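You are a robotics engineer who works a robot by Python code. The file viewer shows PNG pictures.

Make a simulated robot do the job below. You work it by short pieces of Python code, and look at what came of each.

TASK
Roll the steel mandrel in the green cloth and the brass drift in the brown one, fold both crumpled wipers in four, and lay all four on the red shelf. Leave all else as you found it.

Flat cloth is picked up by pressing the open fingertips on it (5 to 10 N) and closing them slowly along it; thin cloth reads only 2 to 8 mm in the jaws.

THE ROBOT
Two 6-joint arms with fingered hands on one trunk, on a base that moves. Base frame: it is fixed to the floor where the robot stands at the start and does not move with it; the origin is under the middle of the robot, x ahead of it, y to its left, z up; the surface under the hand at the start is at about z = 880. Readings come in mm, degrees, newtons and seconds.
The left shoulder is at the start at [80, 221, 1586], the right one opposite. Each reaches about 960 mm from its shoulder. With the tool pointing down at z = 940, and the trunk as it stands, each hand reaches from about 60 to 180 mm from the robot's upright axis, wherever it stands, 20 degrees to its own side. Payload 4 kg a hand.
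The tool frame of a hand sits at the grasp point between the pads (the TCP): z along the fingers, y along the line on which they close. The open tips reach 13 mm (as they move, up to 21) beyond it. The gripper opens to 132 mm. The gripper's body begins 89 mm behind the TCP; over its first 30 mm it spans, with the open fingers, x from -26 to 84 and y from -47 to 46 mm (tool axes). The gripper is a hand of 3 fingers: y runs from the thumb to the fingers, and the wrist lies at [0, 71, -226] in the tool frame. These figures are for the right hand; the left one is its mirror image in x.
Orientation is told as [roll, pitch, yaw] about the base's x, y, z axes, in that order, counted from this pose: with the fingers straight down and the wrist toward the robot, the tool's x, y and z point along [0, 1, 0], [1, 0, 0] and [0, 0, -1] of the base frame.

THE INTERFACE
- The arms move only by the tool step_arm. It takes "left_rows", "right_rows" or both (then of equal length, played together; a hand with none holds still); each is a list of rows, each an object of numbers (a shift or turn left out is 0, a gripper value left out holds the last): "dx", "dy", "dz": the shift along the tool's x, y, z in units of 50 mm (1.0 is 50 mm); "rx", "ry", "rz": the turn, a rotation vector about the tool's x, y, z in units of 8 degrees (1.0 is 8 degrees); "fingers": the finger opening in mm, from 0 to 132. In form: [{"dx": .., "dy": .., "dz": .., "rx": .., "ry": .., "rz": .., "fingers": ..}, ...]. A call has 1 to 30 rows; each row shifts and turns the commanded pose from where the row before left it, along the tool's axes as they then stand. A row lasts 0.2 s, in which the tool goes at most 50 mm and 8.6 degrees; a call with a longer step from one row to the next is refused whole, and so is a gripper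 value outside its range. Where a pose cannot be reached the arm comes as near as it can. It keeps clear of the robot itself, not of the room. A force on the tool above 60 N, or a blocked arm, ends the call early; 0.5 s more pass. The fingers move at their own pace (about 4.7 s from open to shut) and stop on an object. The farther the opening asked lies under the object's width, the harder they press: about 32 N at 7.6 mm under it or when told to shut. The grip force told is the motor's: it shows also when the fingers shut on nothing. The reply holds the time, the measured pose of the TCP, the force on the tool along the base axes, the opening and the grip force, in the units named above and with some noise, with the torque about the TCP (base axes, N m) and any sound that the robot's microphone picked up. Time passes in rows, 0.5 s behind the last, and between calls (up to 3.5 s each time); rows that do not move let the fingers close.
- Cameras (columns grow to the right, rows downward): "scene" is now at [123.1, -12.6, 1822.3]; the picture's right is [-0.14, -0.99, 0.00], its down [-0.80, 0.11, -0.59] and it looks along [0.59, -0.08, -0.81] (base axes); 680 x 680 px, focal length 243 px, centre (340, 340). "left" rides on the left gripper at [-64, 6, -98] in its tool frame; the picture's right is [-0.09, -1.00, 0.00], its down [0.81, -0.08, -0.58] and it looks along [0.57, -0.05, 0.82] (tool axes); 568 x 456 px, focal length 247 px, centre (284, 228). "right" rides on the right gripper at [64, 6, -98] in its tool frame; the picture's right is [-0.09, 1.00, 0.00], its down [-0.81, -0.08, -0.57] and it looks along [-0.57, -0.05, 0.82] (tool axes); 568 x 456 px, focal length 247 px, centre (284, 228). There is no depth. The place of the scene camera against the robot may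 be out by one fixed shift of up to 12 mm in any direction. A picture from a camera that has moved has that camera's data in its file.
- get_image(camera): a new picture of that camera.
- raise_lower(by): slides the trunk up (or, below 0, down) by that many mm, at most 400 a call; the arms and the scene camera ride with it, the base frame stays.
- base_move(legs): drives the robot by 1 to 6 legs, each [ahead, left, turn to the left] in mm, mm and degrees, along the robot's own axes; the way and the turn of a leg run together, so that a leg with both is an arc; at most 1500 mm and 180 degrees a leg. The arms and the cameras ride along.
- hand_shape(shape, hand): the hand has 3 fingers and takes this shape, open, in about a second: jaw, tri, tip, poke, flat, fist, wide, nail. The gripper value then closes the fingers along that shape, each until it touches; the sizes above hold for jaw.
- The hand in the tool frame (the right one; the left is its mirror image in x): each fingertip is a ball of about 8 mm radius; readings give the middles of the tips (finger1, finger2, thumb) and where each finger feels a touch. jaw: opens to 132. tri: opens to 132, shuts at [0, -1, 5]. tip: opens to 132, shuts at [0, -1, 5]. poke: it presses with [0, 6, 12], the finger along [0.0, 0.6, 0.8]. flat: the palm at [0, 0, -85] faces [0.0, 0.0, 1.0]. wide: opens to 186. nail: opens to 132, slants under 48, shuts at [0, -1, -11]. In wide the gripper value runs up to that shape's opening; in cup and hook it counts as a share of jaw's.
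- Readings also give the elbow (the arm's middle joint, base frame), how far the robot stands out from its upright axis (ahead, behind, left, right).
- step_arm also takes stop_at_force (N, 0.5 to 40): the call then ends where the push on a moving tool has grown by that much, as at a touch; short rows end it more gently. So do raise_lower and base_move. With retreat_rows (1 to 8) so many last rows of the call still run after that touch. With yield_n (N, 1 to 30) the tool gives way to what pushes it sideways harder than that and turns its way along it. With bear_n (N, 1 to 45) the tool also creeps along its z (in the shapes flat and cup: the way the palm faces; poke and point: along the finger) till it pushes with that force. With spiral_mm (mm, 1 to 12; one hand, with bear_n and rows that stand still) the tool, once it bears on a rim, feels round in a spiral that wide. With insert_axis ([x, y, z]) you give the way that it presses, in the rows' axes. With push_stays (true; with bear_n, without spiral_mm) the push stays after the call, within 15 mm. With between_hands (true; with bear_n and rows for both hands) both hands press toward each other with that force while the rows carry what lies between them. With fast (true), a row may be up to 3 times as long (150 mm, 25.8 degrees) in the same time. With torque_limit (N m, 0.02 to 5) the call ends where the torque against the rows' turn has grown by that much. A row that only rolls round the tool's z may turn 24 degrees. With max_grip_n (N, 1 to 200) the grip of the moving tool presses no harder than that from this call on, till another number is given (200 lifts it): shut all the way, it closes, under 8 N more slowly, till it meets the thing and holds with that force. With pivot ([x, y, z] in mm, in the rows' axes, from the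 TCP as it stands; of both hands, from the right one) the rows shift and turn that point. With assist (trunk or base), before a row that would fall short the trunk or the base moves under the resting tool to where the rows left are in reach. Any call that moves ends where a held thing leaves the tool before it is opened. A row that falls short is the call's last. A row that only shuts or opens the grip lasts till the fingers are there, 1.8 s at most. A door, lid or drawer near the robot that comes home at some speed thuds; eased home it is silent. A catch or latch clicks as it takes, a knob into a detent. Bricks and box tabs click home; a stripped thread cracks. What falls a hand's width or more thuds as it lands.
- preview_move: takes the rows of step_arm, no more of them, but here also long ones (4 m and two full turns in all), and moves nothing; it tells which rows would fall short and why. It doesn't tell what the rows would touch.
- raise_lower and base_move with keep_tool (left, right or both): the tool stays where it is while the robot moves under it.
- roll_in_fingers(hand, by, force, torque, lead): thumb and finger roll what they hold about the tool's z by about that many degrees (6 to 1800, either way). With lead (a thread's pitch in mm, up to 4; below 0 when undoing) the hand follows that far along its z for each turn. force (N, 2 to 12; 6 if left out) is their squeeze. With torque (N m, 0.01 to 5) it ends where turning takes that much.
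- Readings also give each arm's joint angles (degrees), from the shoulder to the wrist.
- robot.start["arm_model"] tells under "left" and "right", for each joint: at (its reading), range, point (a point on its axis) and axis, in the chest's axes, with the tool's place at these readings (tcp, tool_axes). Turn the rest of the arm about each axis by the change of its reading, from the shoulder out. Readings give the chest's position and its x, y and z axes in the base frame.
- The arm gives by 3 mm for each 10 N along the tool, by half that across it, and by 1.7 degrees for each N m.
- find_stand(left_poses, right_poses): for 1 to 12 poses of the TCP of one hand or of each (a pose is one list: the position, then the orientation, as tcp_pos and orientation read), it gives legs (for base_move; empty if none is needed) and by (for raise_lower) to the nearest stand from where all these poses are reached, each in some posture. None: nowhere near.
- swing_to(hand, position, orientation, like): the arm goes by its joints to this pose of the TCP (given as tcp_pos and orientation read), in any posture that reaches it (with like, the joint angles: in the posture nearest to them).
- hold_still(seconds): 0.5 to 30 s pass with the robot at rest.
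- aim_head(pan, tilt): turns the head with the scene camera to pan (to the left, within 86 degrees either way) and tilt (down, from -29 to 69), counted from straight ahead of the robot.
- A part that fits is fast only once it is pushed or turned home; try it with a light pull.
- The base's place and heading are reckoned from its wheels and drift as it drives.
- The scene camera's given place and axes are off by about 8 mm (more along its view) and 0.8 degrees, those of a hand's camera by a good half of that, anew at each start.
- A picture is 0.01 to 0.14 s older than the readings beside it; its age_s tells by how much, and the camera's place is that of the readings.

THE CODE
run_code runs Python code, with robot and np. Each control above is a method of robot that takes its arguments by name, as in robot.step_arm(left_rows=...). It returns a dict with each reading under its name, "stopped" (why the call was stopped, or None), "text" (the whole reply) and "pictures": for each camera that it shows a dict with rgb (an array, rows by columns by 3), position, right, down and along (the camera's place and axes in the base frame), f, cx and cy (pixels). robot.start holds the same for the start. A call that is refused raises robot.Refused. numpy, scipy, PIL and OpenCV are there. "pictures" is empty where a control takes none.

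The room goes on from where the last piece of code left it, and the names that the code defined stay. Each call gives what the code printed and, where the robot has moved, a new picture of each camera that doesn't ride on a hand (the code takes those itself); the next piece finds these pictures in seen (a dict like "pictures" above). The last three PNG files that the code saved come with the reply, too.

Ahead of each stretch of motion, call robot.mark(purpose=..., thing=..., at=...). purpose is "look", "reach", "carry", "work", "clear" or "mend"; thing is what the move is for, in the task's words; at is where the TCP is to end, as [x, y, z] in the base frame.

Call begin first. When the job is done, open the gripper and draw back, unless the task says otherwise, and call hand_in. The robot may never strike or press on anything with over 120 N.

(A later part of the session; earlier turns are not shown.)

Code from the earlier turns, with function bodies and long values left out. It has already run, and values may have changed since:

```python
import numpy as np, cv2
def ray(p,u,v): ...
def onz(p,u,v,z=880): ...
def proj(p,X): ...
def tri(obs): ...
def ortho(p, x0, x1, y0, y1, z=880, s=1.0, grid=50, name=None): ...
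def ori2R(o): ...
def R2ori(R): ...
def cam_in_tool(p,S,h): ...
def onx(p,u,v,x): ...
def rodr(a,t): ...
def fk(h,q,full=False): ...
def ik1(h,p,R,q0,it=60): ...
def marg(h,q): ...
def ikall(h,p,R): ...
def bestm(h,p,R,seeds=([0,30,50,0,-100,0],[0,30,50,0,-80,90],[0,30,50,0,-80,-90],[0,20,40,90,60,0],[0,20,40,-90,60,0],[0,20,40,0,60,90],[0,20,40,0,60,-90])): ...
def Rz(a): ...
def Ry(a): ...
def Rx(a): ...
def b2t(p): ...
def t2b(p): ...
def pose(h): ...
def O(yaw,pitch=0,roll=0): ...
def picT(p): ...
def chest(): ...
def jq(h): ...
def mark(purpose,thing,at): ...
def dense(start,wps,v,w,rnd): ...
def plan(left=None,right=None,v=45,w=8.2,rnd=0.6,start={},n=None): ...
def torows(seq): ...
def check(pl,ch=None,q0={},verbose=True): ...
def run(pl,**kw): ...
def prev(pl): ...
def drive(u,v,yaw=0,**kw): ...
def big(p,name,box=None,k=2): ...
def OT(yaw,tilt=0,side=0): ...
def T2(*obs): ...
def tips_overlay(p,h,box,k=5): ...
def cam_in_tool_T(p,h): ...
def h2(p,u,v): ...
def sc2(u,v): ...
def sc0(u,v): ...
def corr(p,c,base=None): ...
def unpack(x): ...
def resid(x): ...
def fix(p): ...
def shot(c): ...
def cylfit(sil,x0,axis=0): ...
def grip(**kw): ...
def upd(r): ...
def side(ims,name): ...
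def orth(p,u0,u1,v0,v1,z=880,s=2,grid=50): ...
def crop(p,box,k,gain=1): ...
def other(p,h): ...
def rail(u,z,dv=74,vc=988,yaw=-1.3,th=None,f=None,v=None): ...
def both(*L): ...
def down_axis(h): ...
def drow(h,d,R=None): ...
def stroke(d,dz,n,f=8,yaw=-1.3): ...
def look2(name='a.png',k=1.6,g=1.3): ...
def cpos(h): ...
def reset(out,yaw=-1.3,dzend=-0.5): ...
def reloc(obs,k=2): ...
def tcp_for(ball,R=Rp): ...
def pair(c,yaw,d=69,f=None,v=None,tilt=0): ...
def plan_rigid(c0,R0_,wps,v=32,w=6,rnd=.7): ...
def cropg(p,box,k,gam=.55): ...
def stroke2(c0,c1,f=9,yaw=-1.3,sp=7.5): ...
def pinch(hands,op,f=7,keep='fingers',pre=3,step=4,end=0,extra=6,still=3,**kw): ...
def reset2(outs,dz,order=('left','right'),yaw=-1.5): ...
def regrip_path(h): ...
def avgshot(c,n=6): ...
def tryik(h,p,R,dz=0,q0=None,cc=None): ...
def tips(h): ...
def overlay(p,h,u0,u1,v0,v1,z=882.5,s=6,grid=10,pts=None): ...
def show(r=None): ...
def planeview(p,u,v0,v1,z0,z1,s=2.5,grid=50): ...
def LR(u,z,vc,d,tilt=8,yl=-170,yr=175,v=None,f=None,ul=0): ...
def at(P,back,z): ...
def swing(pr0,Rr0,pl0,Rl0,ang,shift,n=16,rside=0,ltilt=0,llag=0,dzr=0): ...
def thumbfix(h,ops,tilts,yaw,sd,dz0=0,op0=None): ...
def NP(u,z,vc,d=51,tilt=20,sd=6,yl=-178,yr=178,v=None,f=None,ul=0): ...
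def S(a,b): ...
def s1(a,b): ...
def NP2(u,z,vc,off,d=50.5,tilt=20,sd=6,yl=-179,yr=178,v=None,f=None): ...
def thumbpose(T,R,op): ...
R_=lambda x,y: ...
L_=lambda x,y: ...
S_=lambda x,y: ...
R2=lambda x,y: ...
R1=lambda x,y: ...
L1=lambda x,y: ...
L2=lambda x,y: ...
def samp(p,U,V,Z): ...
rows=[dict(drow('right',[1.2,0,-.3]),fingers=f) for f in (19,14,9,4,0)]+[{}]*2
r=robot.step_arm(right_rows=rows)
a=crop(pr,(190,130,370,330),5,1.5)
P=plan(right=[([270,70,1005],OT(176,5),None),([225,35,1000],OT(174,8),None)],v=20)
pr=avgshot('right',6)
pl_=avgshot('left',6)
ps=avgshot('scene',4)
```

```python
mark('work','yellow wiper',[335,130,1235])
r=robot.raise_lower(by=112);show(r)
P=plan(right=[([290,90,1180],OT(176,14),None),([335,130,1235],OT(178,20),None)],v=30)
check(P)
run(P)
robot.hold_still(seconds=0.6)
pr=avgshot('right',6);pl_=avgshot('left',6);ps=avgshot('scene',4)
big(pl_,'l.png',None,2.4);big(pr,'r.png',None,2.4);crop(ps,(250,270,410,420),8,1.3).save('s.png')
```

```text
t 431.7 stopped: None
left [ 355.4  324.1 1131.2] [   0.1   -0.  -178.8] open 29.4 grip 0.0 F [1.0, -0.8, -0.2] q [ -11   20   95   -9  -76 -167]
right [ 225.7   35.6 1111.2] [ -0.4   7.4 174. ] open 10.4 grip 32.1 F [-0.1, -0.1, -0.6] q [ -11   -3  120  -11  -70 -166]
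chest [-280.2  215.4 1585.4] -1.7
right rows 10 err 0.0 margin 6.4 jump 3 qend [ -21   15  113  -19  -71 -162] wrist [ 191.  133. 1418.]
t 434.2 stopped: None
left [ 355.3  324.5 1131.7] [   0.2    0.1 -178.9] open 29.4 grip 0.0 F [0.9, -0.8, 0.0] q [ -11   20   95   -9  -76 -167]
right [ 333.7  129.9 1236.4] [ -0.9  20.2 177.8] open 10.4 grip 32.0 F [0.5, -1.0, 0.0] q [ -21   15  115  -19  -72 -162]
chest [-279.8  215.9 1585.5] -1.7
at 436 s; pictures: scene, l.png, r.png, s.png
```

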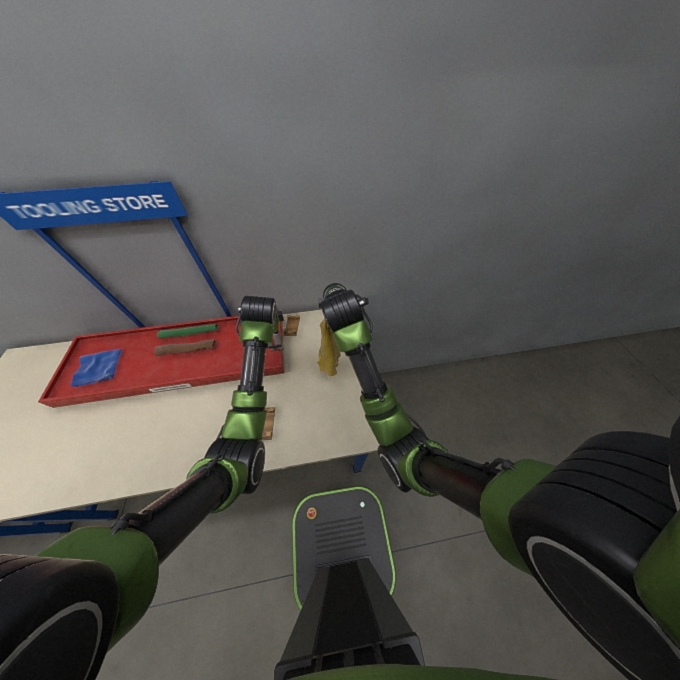

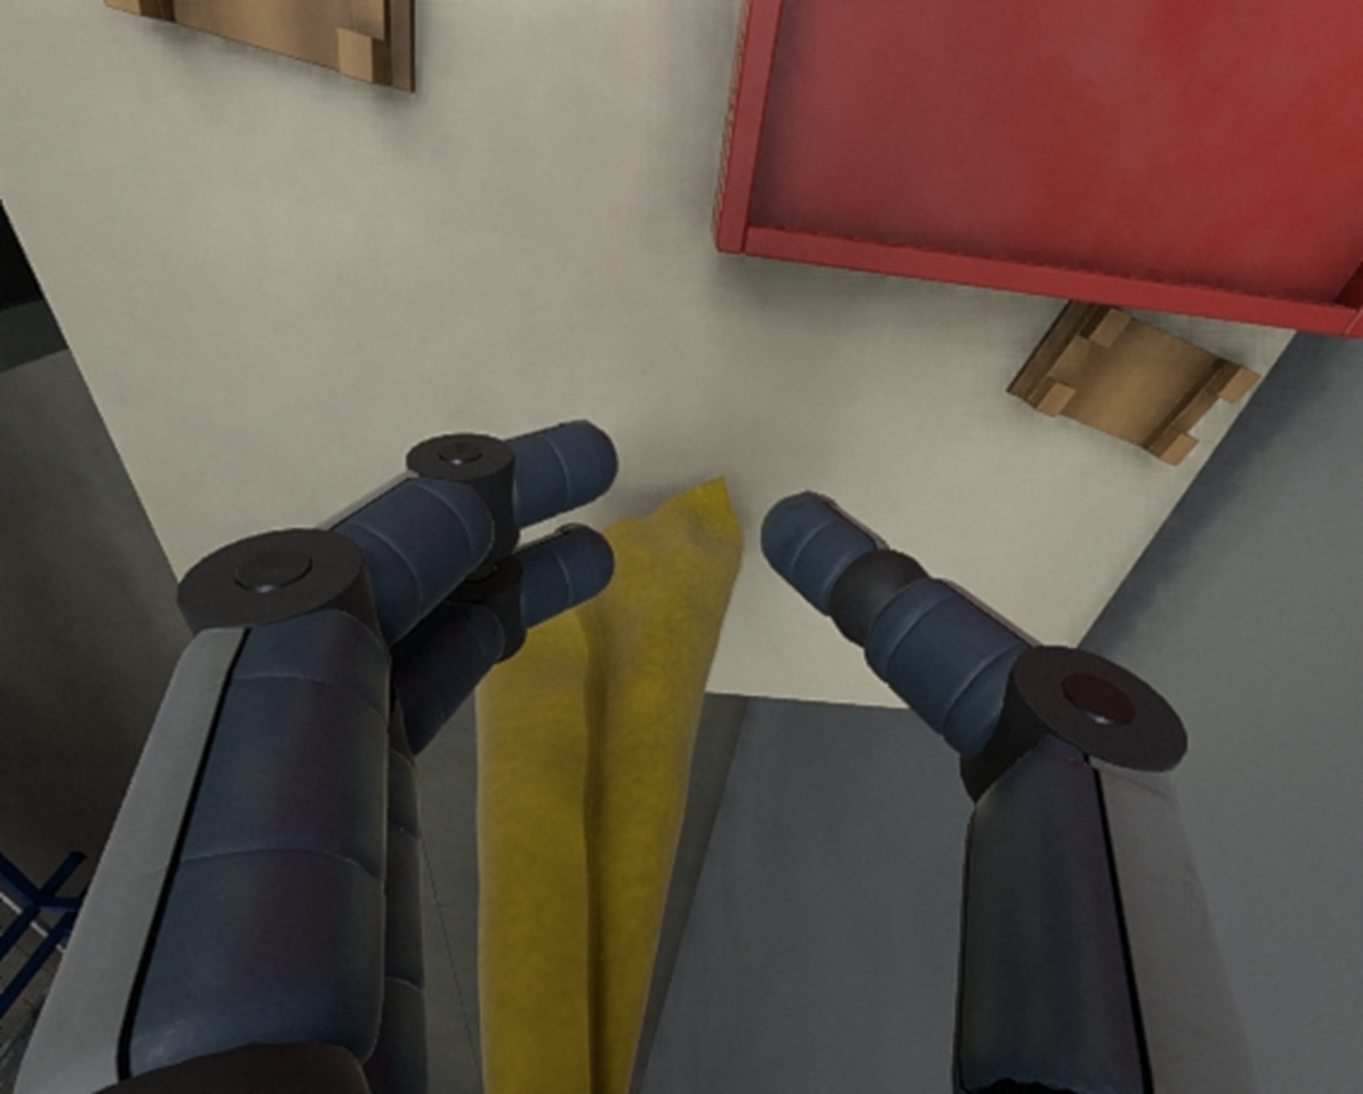

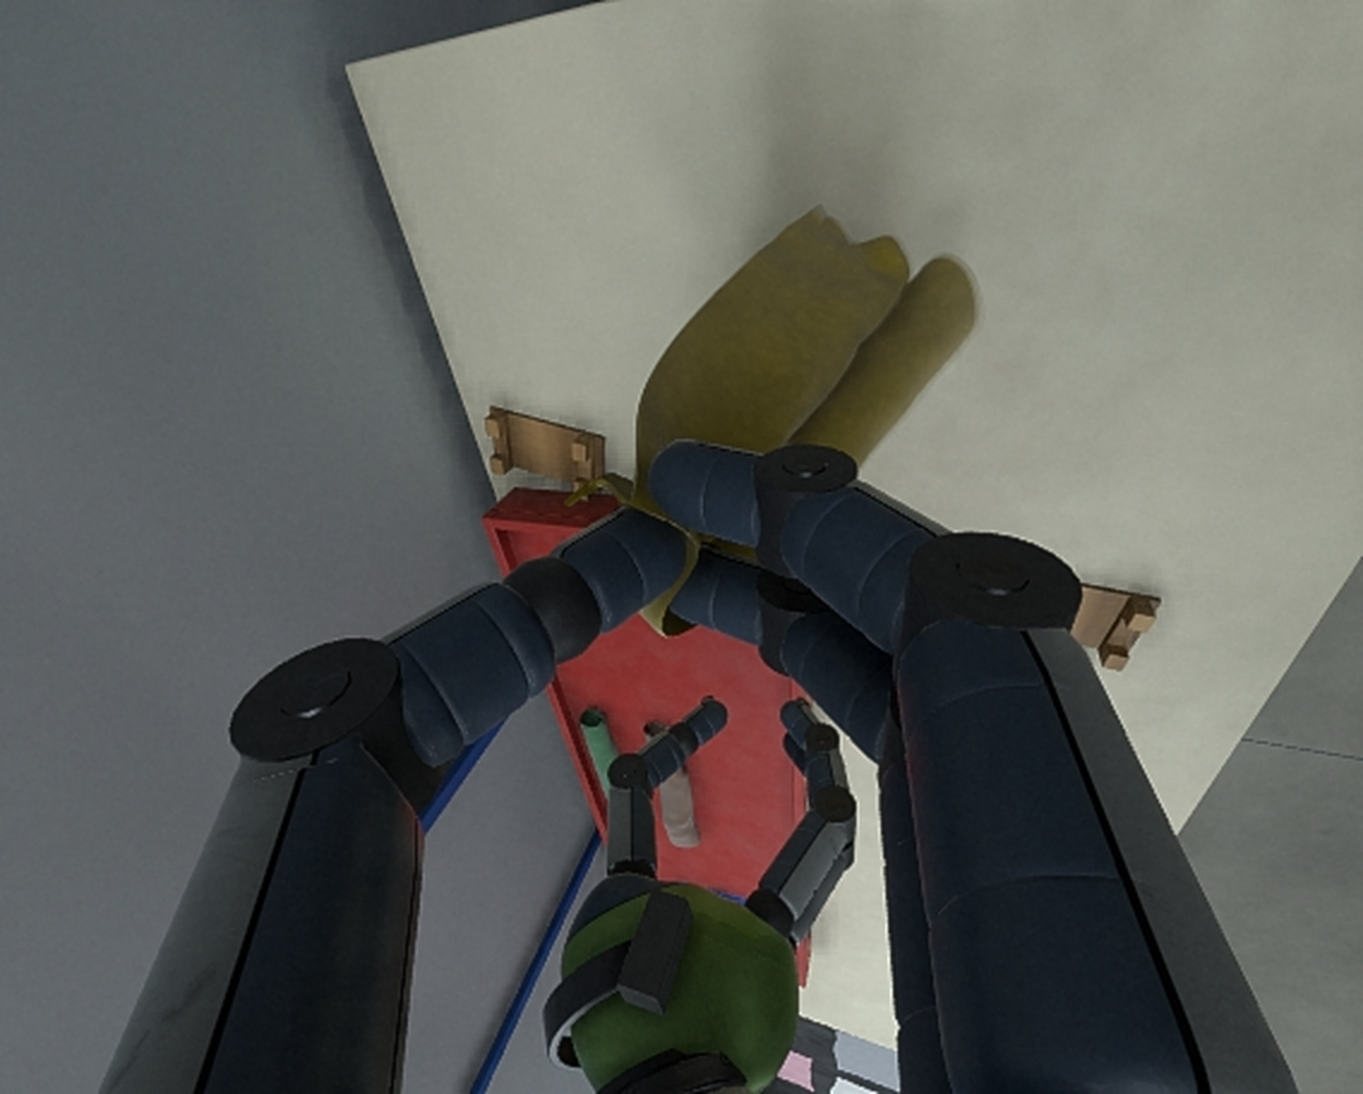

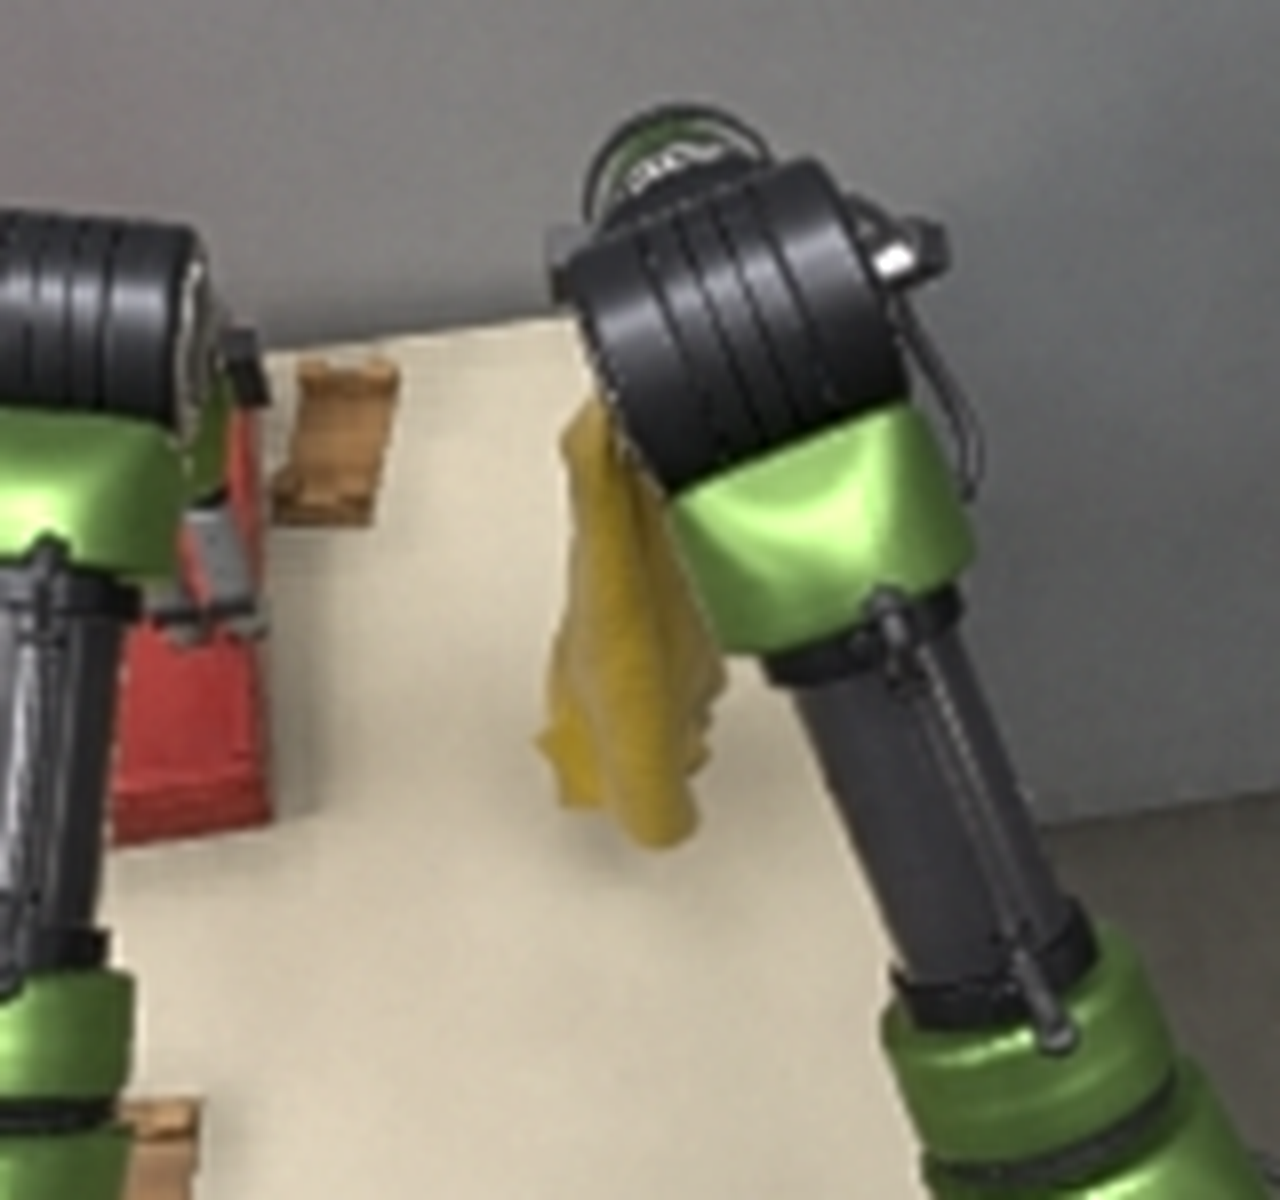

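```python
pl_=avgshot('left',10);ps=avgshot('scene',10);pr=avgshot('right',8)
crop(pl_,(185,180,335,456),6,1.6).save('l.png')
crop(ps,(305,310,355,385),18,1.6).save('s.png')
crop(pr,(250,70,420,280),7,2).save('r.png')
X,res=tri([(pl_,723/2.4,478/2.4),(ps,250+535/8,270+742/8)]);print(X,res,np.linalg.norm(X-pose('right')[0]))
X,res=tri([(pr,821/2.4,206/2.4),(ps,250+728/8,270+678/8)]);print(X,res,np.linalg.norm(X-pose('right')[0]))
for z in (881,900,920,940,960,980): 
    X=onz(pl_,723/2.4,478/2.4,z);print(np.round(X),np.round((proj(ps,X)-[305,310])*18),np.round(np.linalg.norm(X-pose('right')[0])))
```

```text
[393.9 204.5 878.4] [array([-0.1, -0.1]), array([ 0., -0.])] 370.5881801779285
[345.5 105.5 992.4] [array([-0.2,  0.4]), array([0.1, 0. ])] 245.4636267295547
[394. 206. 881.] [209. 945.] 368.0
[391. 216. 900.] [162. 920.] 352.0
[388. 226. 920.] [111. 894.] 335.0
[385. 237. 940.] [ 58. 867.] 319.0
[382. 247. 960.] [  4. 838.] 304.0
[380. 258. 980.] [-53. 809.] 290.0
at 437 s; pictures: l.png, s.png, r.png
```

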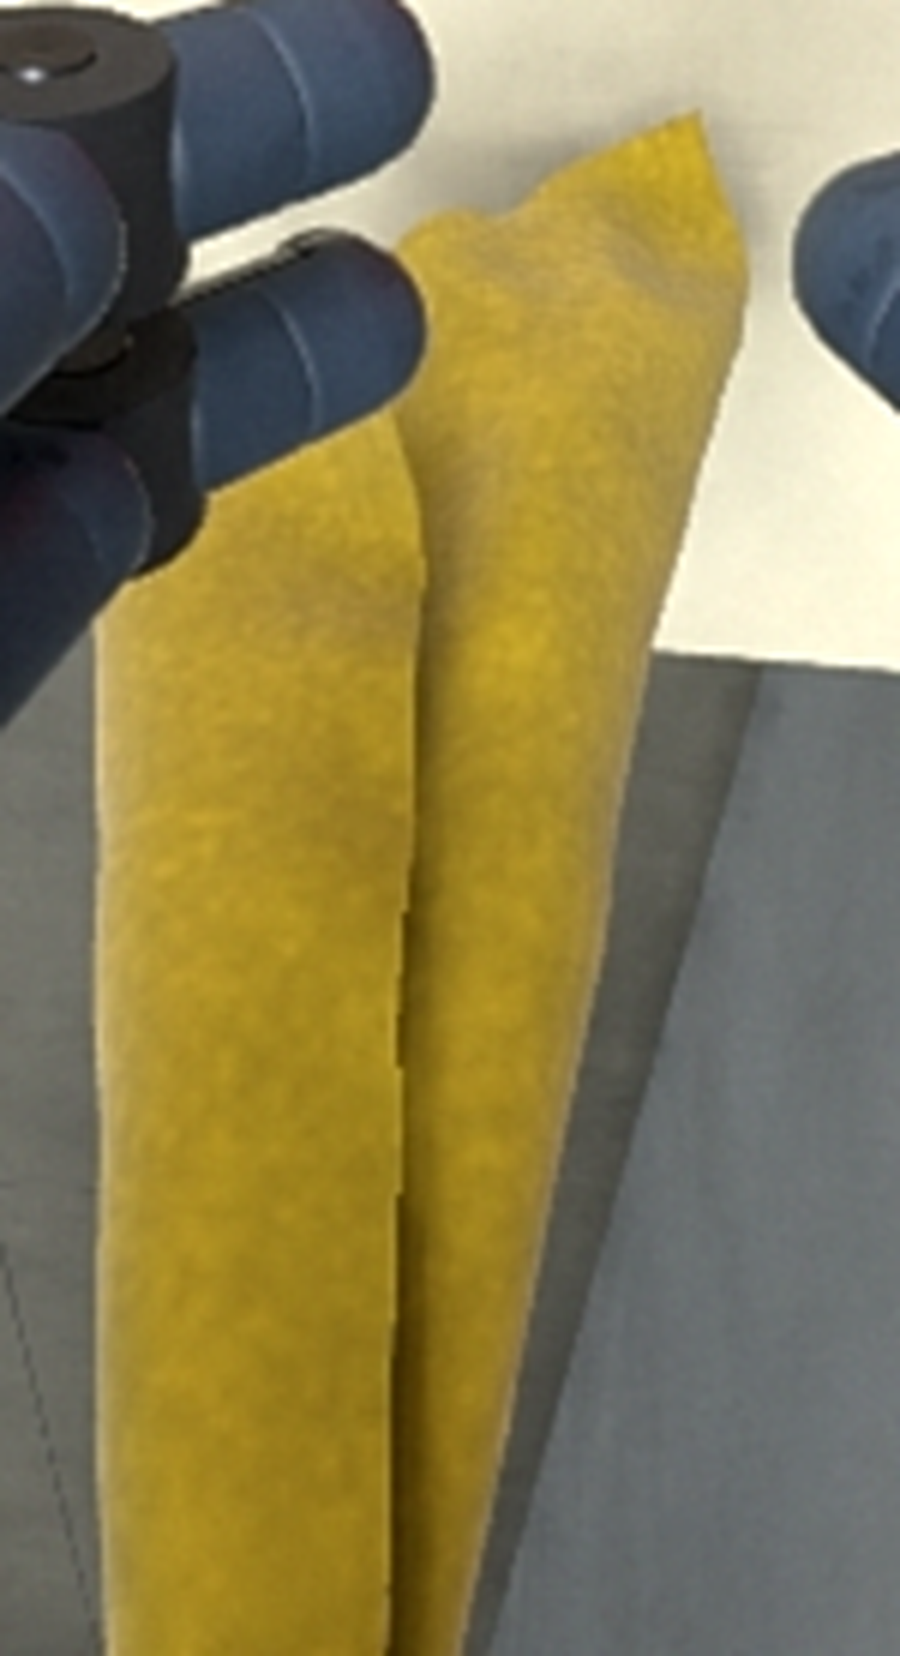

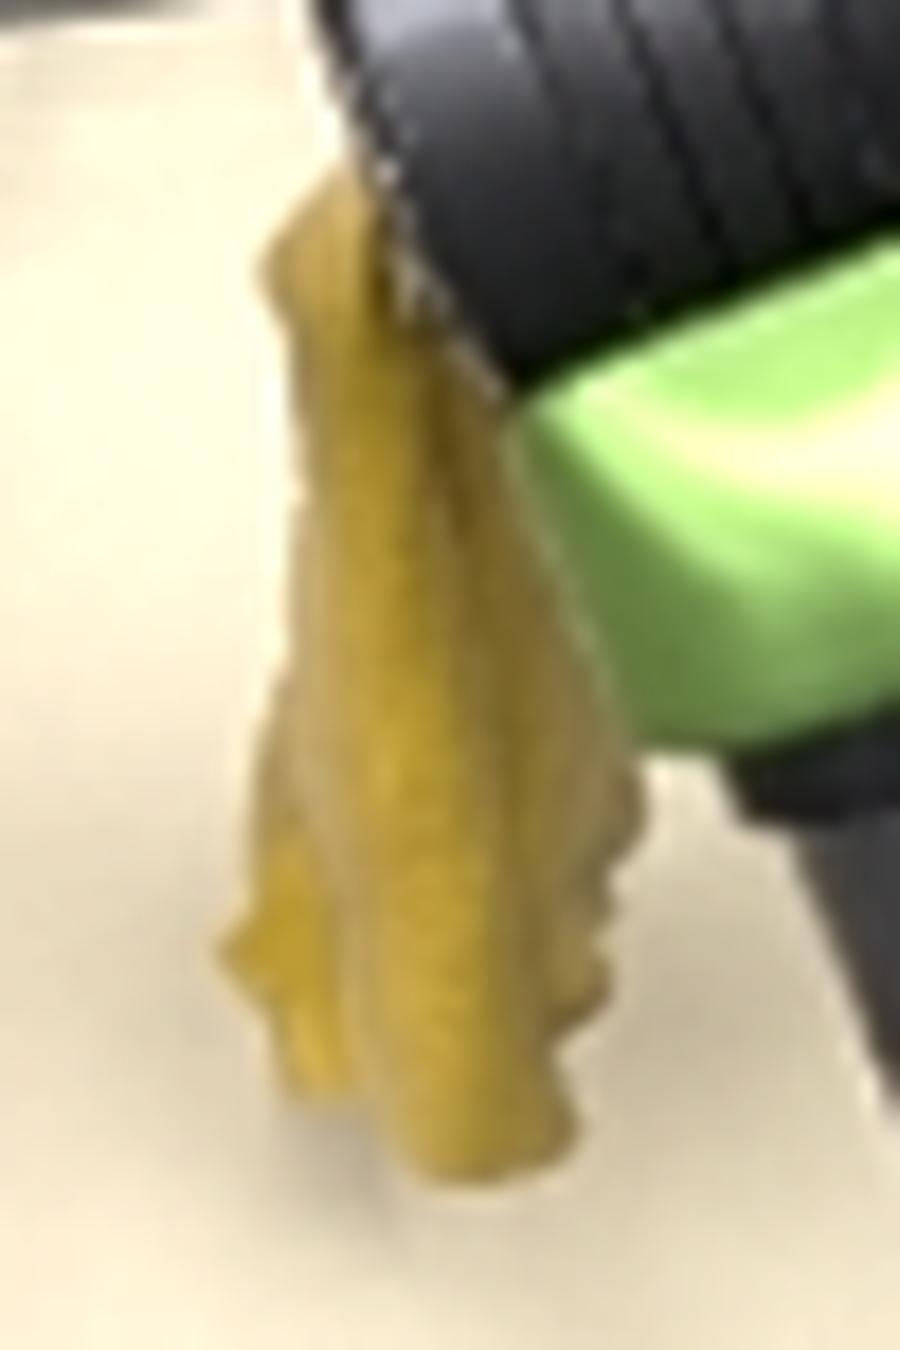

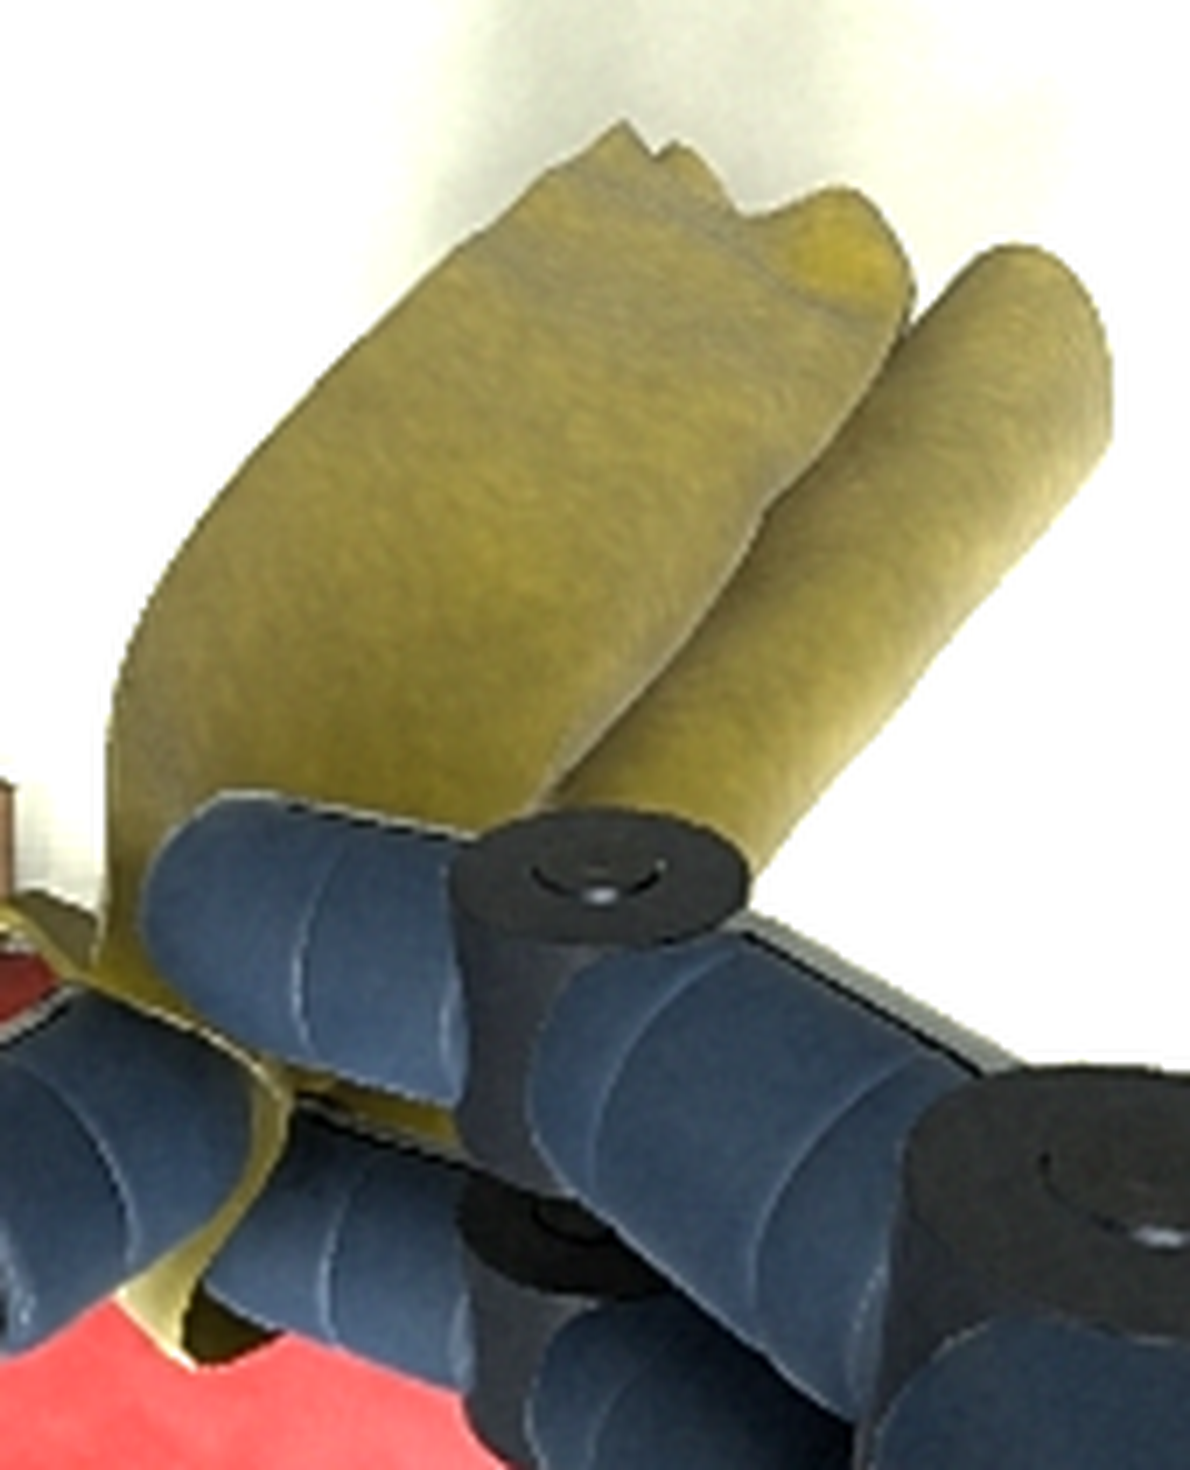

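```python
P=plan(right=[([315,180,1260],OT(179,24),None),([300,200,1258],OT(179,24),None),([295,170,1222],OT(178,22),None),([290,70,1140],OT(176,14),None),([285,-15,1045],OT(174,6),None),([283,-55,985],OT(174,3),None)],
       left=[([345,365,1125],OT(-179,3),None,8),([335,350,1110],OT(-179,3),None,6),([318,262,1030],OT(-179),25,12)],v=22)
check(P)
```

```text
left rows 24 err 0.0 margin 1.7 jump 2 qend [ -20   15   84  -16  -62 -155] wrist [ 247.  261. 1251.]
right rows 24 err 28.6 margin 0.0 jump 3 qend [   4    5   89    0  -51 -172] wrist [ 202.  -48. 1202.]
arm gap 158
at 437 s; pictures: none, as the robot has not moved
```

```python
P=plan(right=[([315,180,1260],OT(179,26),None),([300,200,1258],OT(179,27),None),([295,170,1222],OT(178,23),None),([290,70,1140],OT(172,15),None),([285,-15,1045],OT(165,6),None),([283,-55,985],OT(161,3),None)],
       left=[([345,365,1125],OT(-179,4),None,8),([335,350,1110],OT(-179,4),None,6),([318,262,1030],OT(-179),25,12)],v=22)
check(P)
ok=prev(P);print(ok)
```

```text
left rows 24 err 0.0 margin 1.9 jump 2 qend [ -20   15   84  -16  -62 -155] wrist [ 247.  261. 1251.]
right rows 24 err 0.0 margin 9.7 jump 3 qend [   2    5   88  -12  -53 -160] wrist [ 204.  -32. 1202.]
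arm gap 158
every row is in reach
left fingertips at the last pose, as now bent (base frame): [[809.0, -176.0, 1025.0], [807.0, -200.0, 1025.0], [853.0, -191.0, 1026.0]]
right fingertips at the last pose, as now bent (base frame): [[756.0, -511.0, 983.0], [767.0, -490.0, 983.0], [771.0, -505.0, 987.0]]
None
at 437 s; pictures: scene
```

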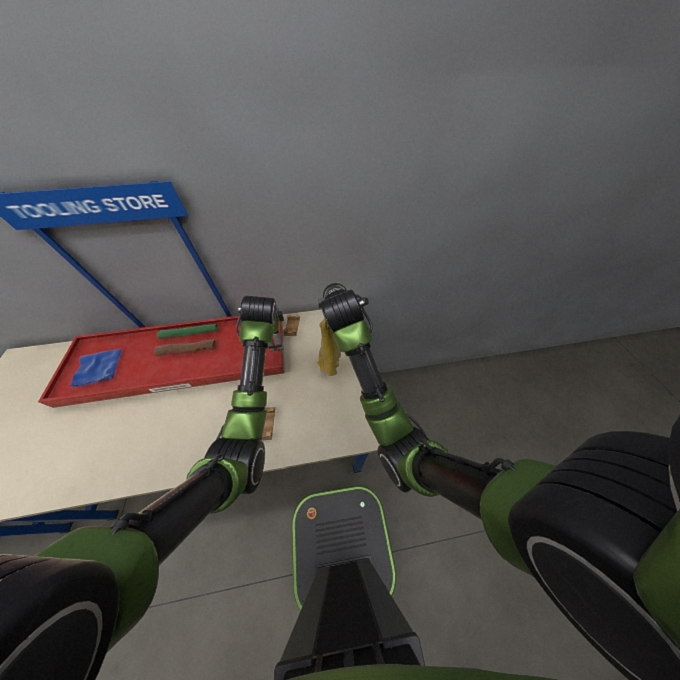

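```python
mark('work','yellow wiper',[283,-55,985])
run(P)
pl_=avgshot('left',8);ps=avgshot('scene',6);pr=avgshot('right',6)
big(pl_,'l.png',None,2.4);big(pr,'r.png',None,2.4);crop(ps,(270,320,410,420),9,1.3).save('s.png')
```

```text
t 442.8 stopped: None
left [ 317.1  261.9 1029.8] [  -0.2   -0.1 -179.1] open 25.1 grip 0.1 F [-0.4, -0.5, 1.1] q [ -20   15   86  -16  -64 -155]
right [283.5 -55.8 985.4] [ -1.    2.9 161.1] open 10.3 grip 32.1 F [-0.3, 0.1, -0.2] q [   2    5   90  -12  -54 -161]
chest [-280.6  215.1 1585.5] -1.7
at 443 s; pictures: scene, l.png, r.png, s.png
```

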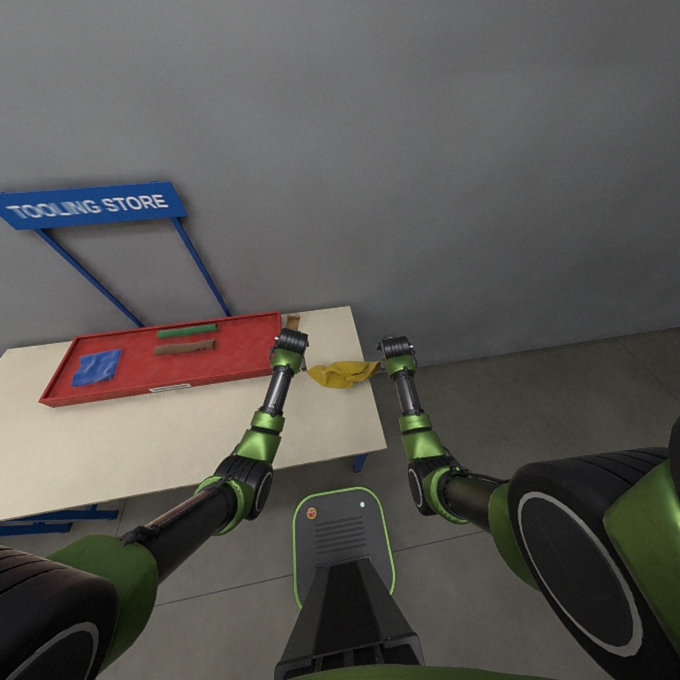

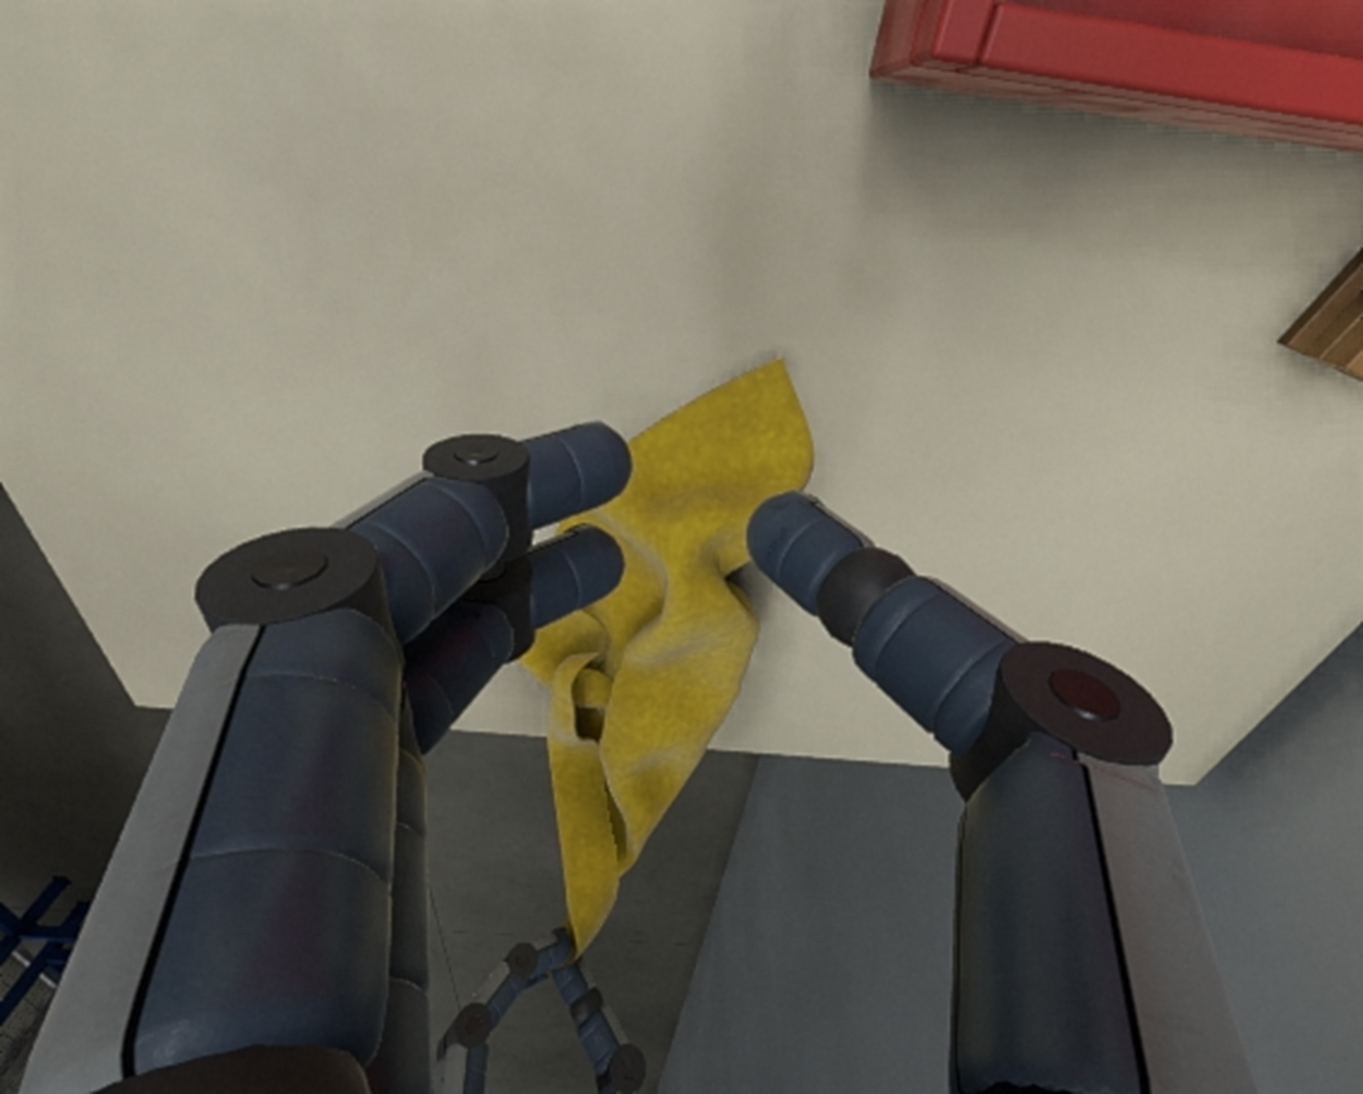

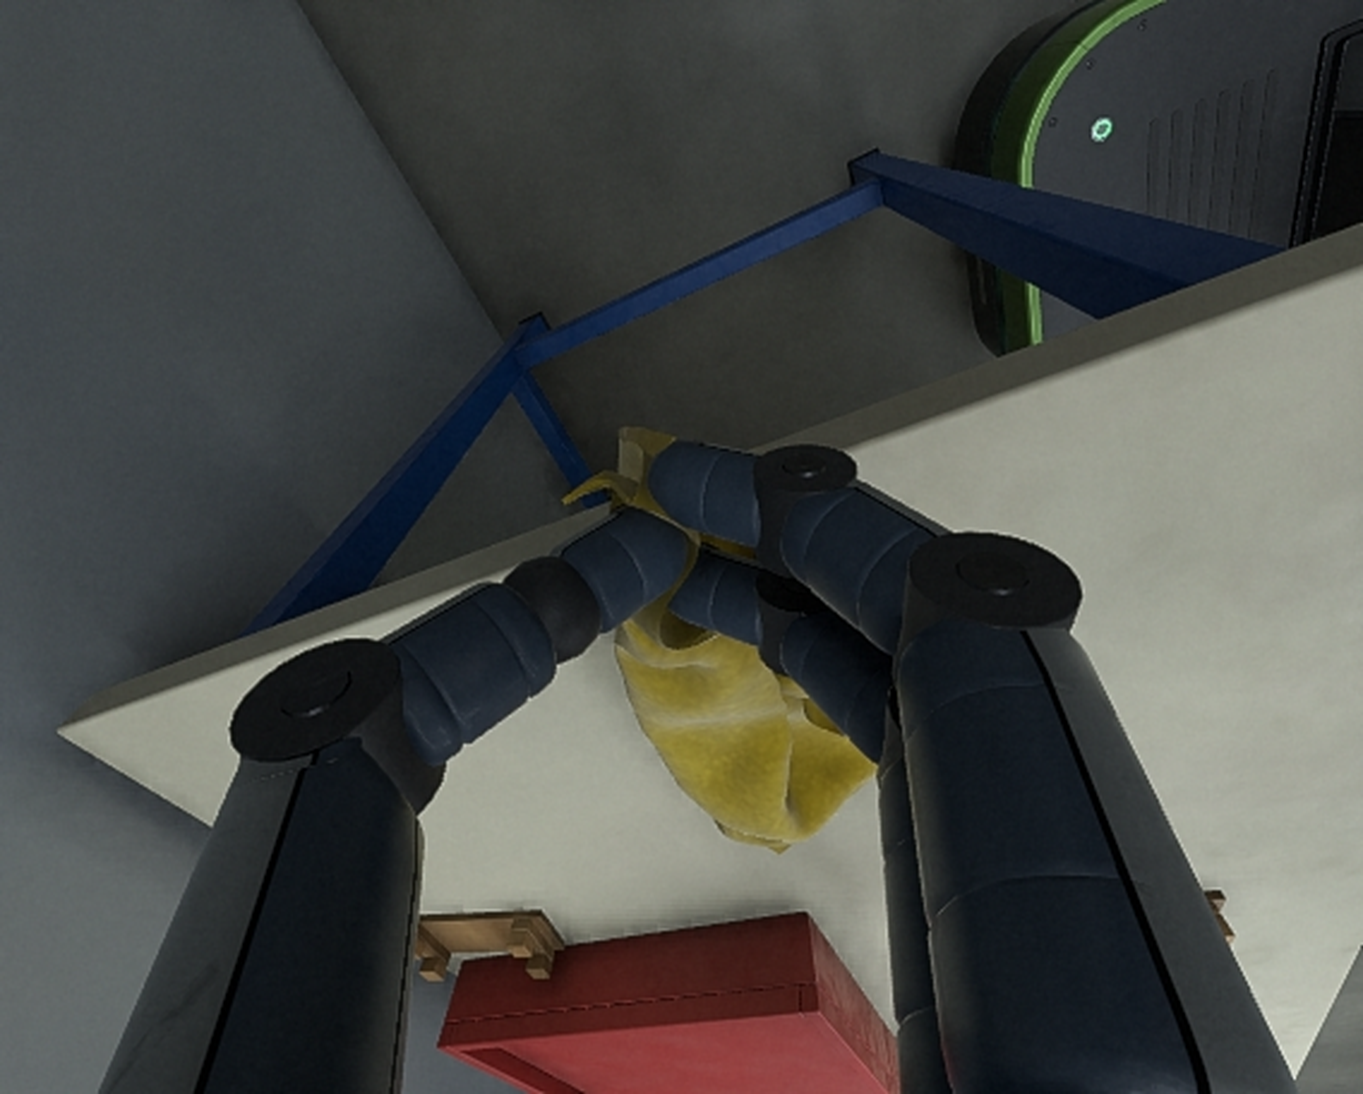

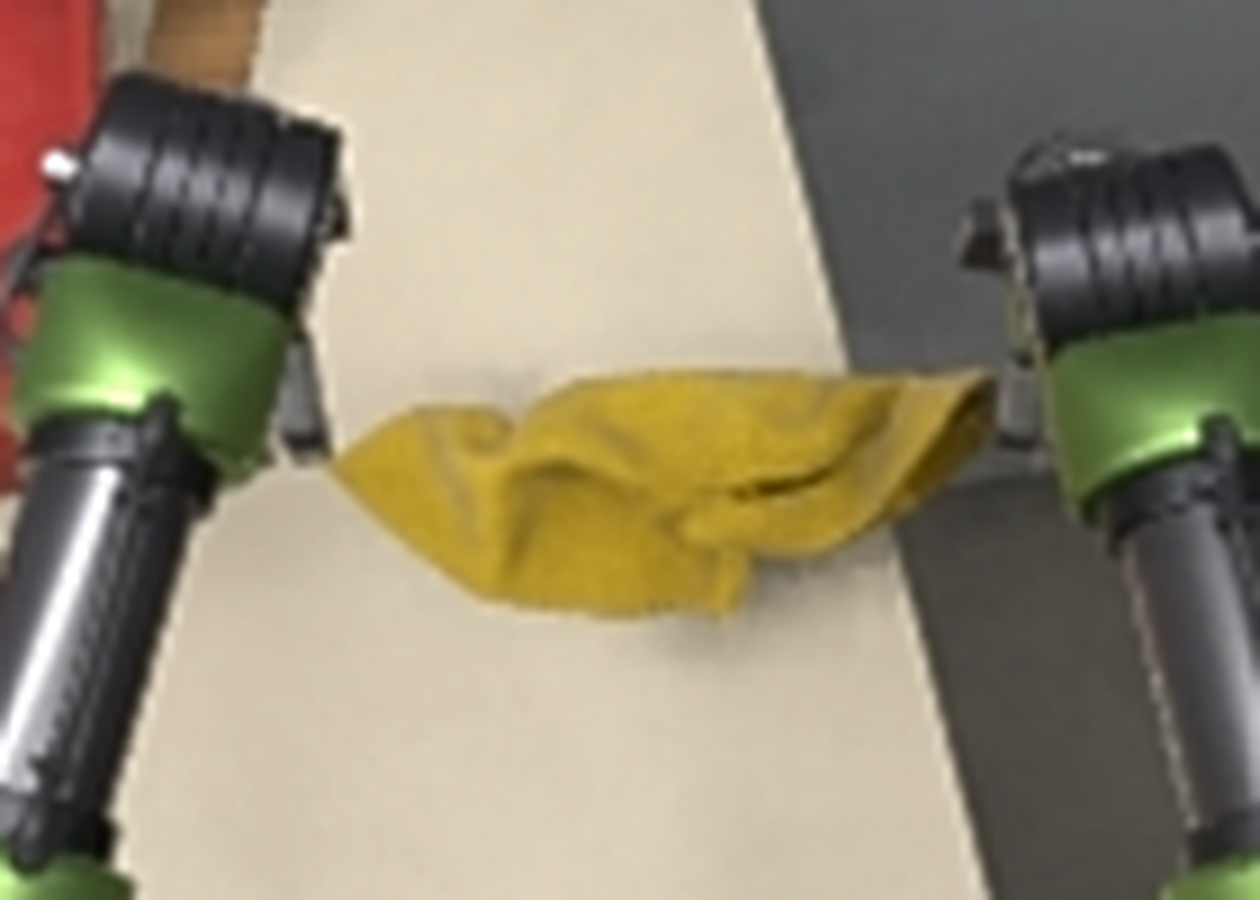

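```python
crop(pl_,(205,140,355,410),6.5,1.6).save('l.png')
crop(pr,(235,230,385,370),9,1.8).save('r.png')
side([orth(pl_,200,380,-60,320,890,2.5,20),orth(ps,200,380,-60,320,890,2.5,20)],'o.png')
```

```text
at 443 s; pictures: l.png, r.png, o.png
```

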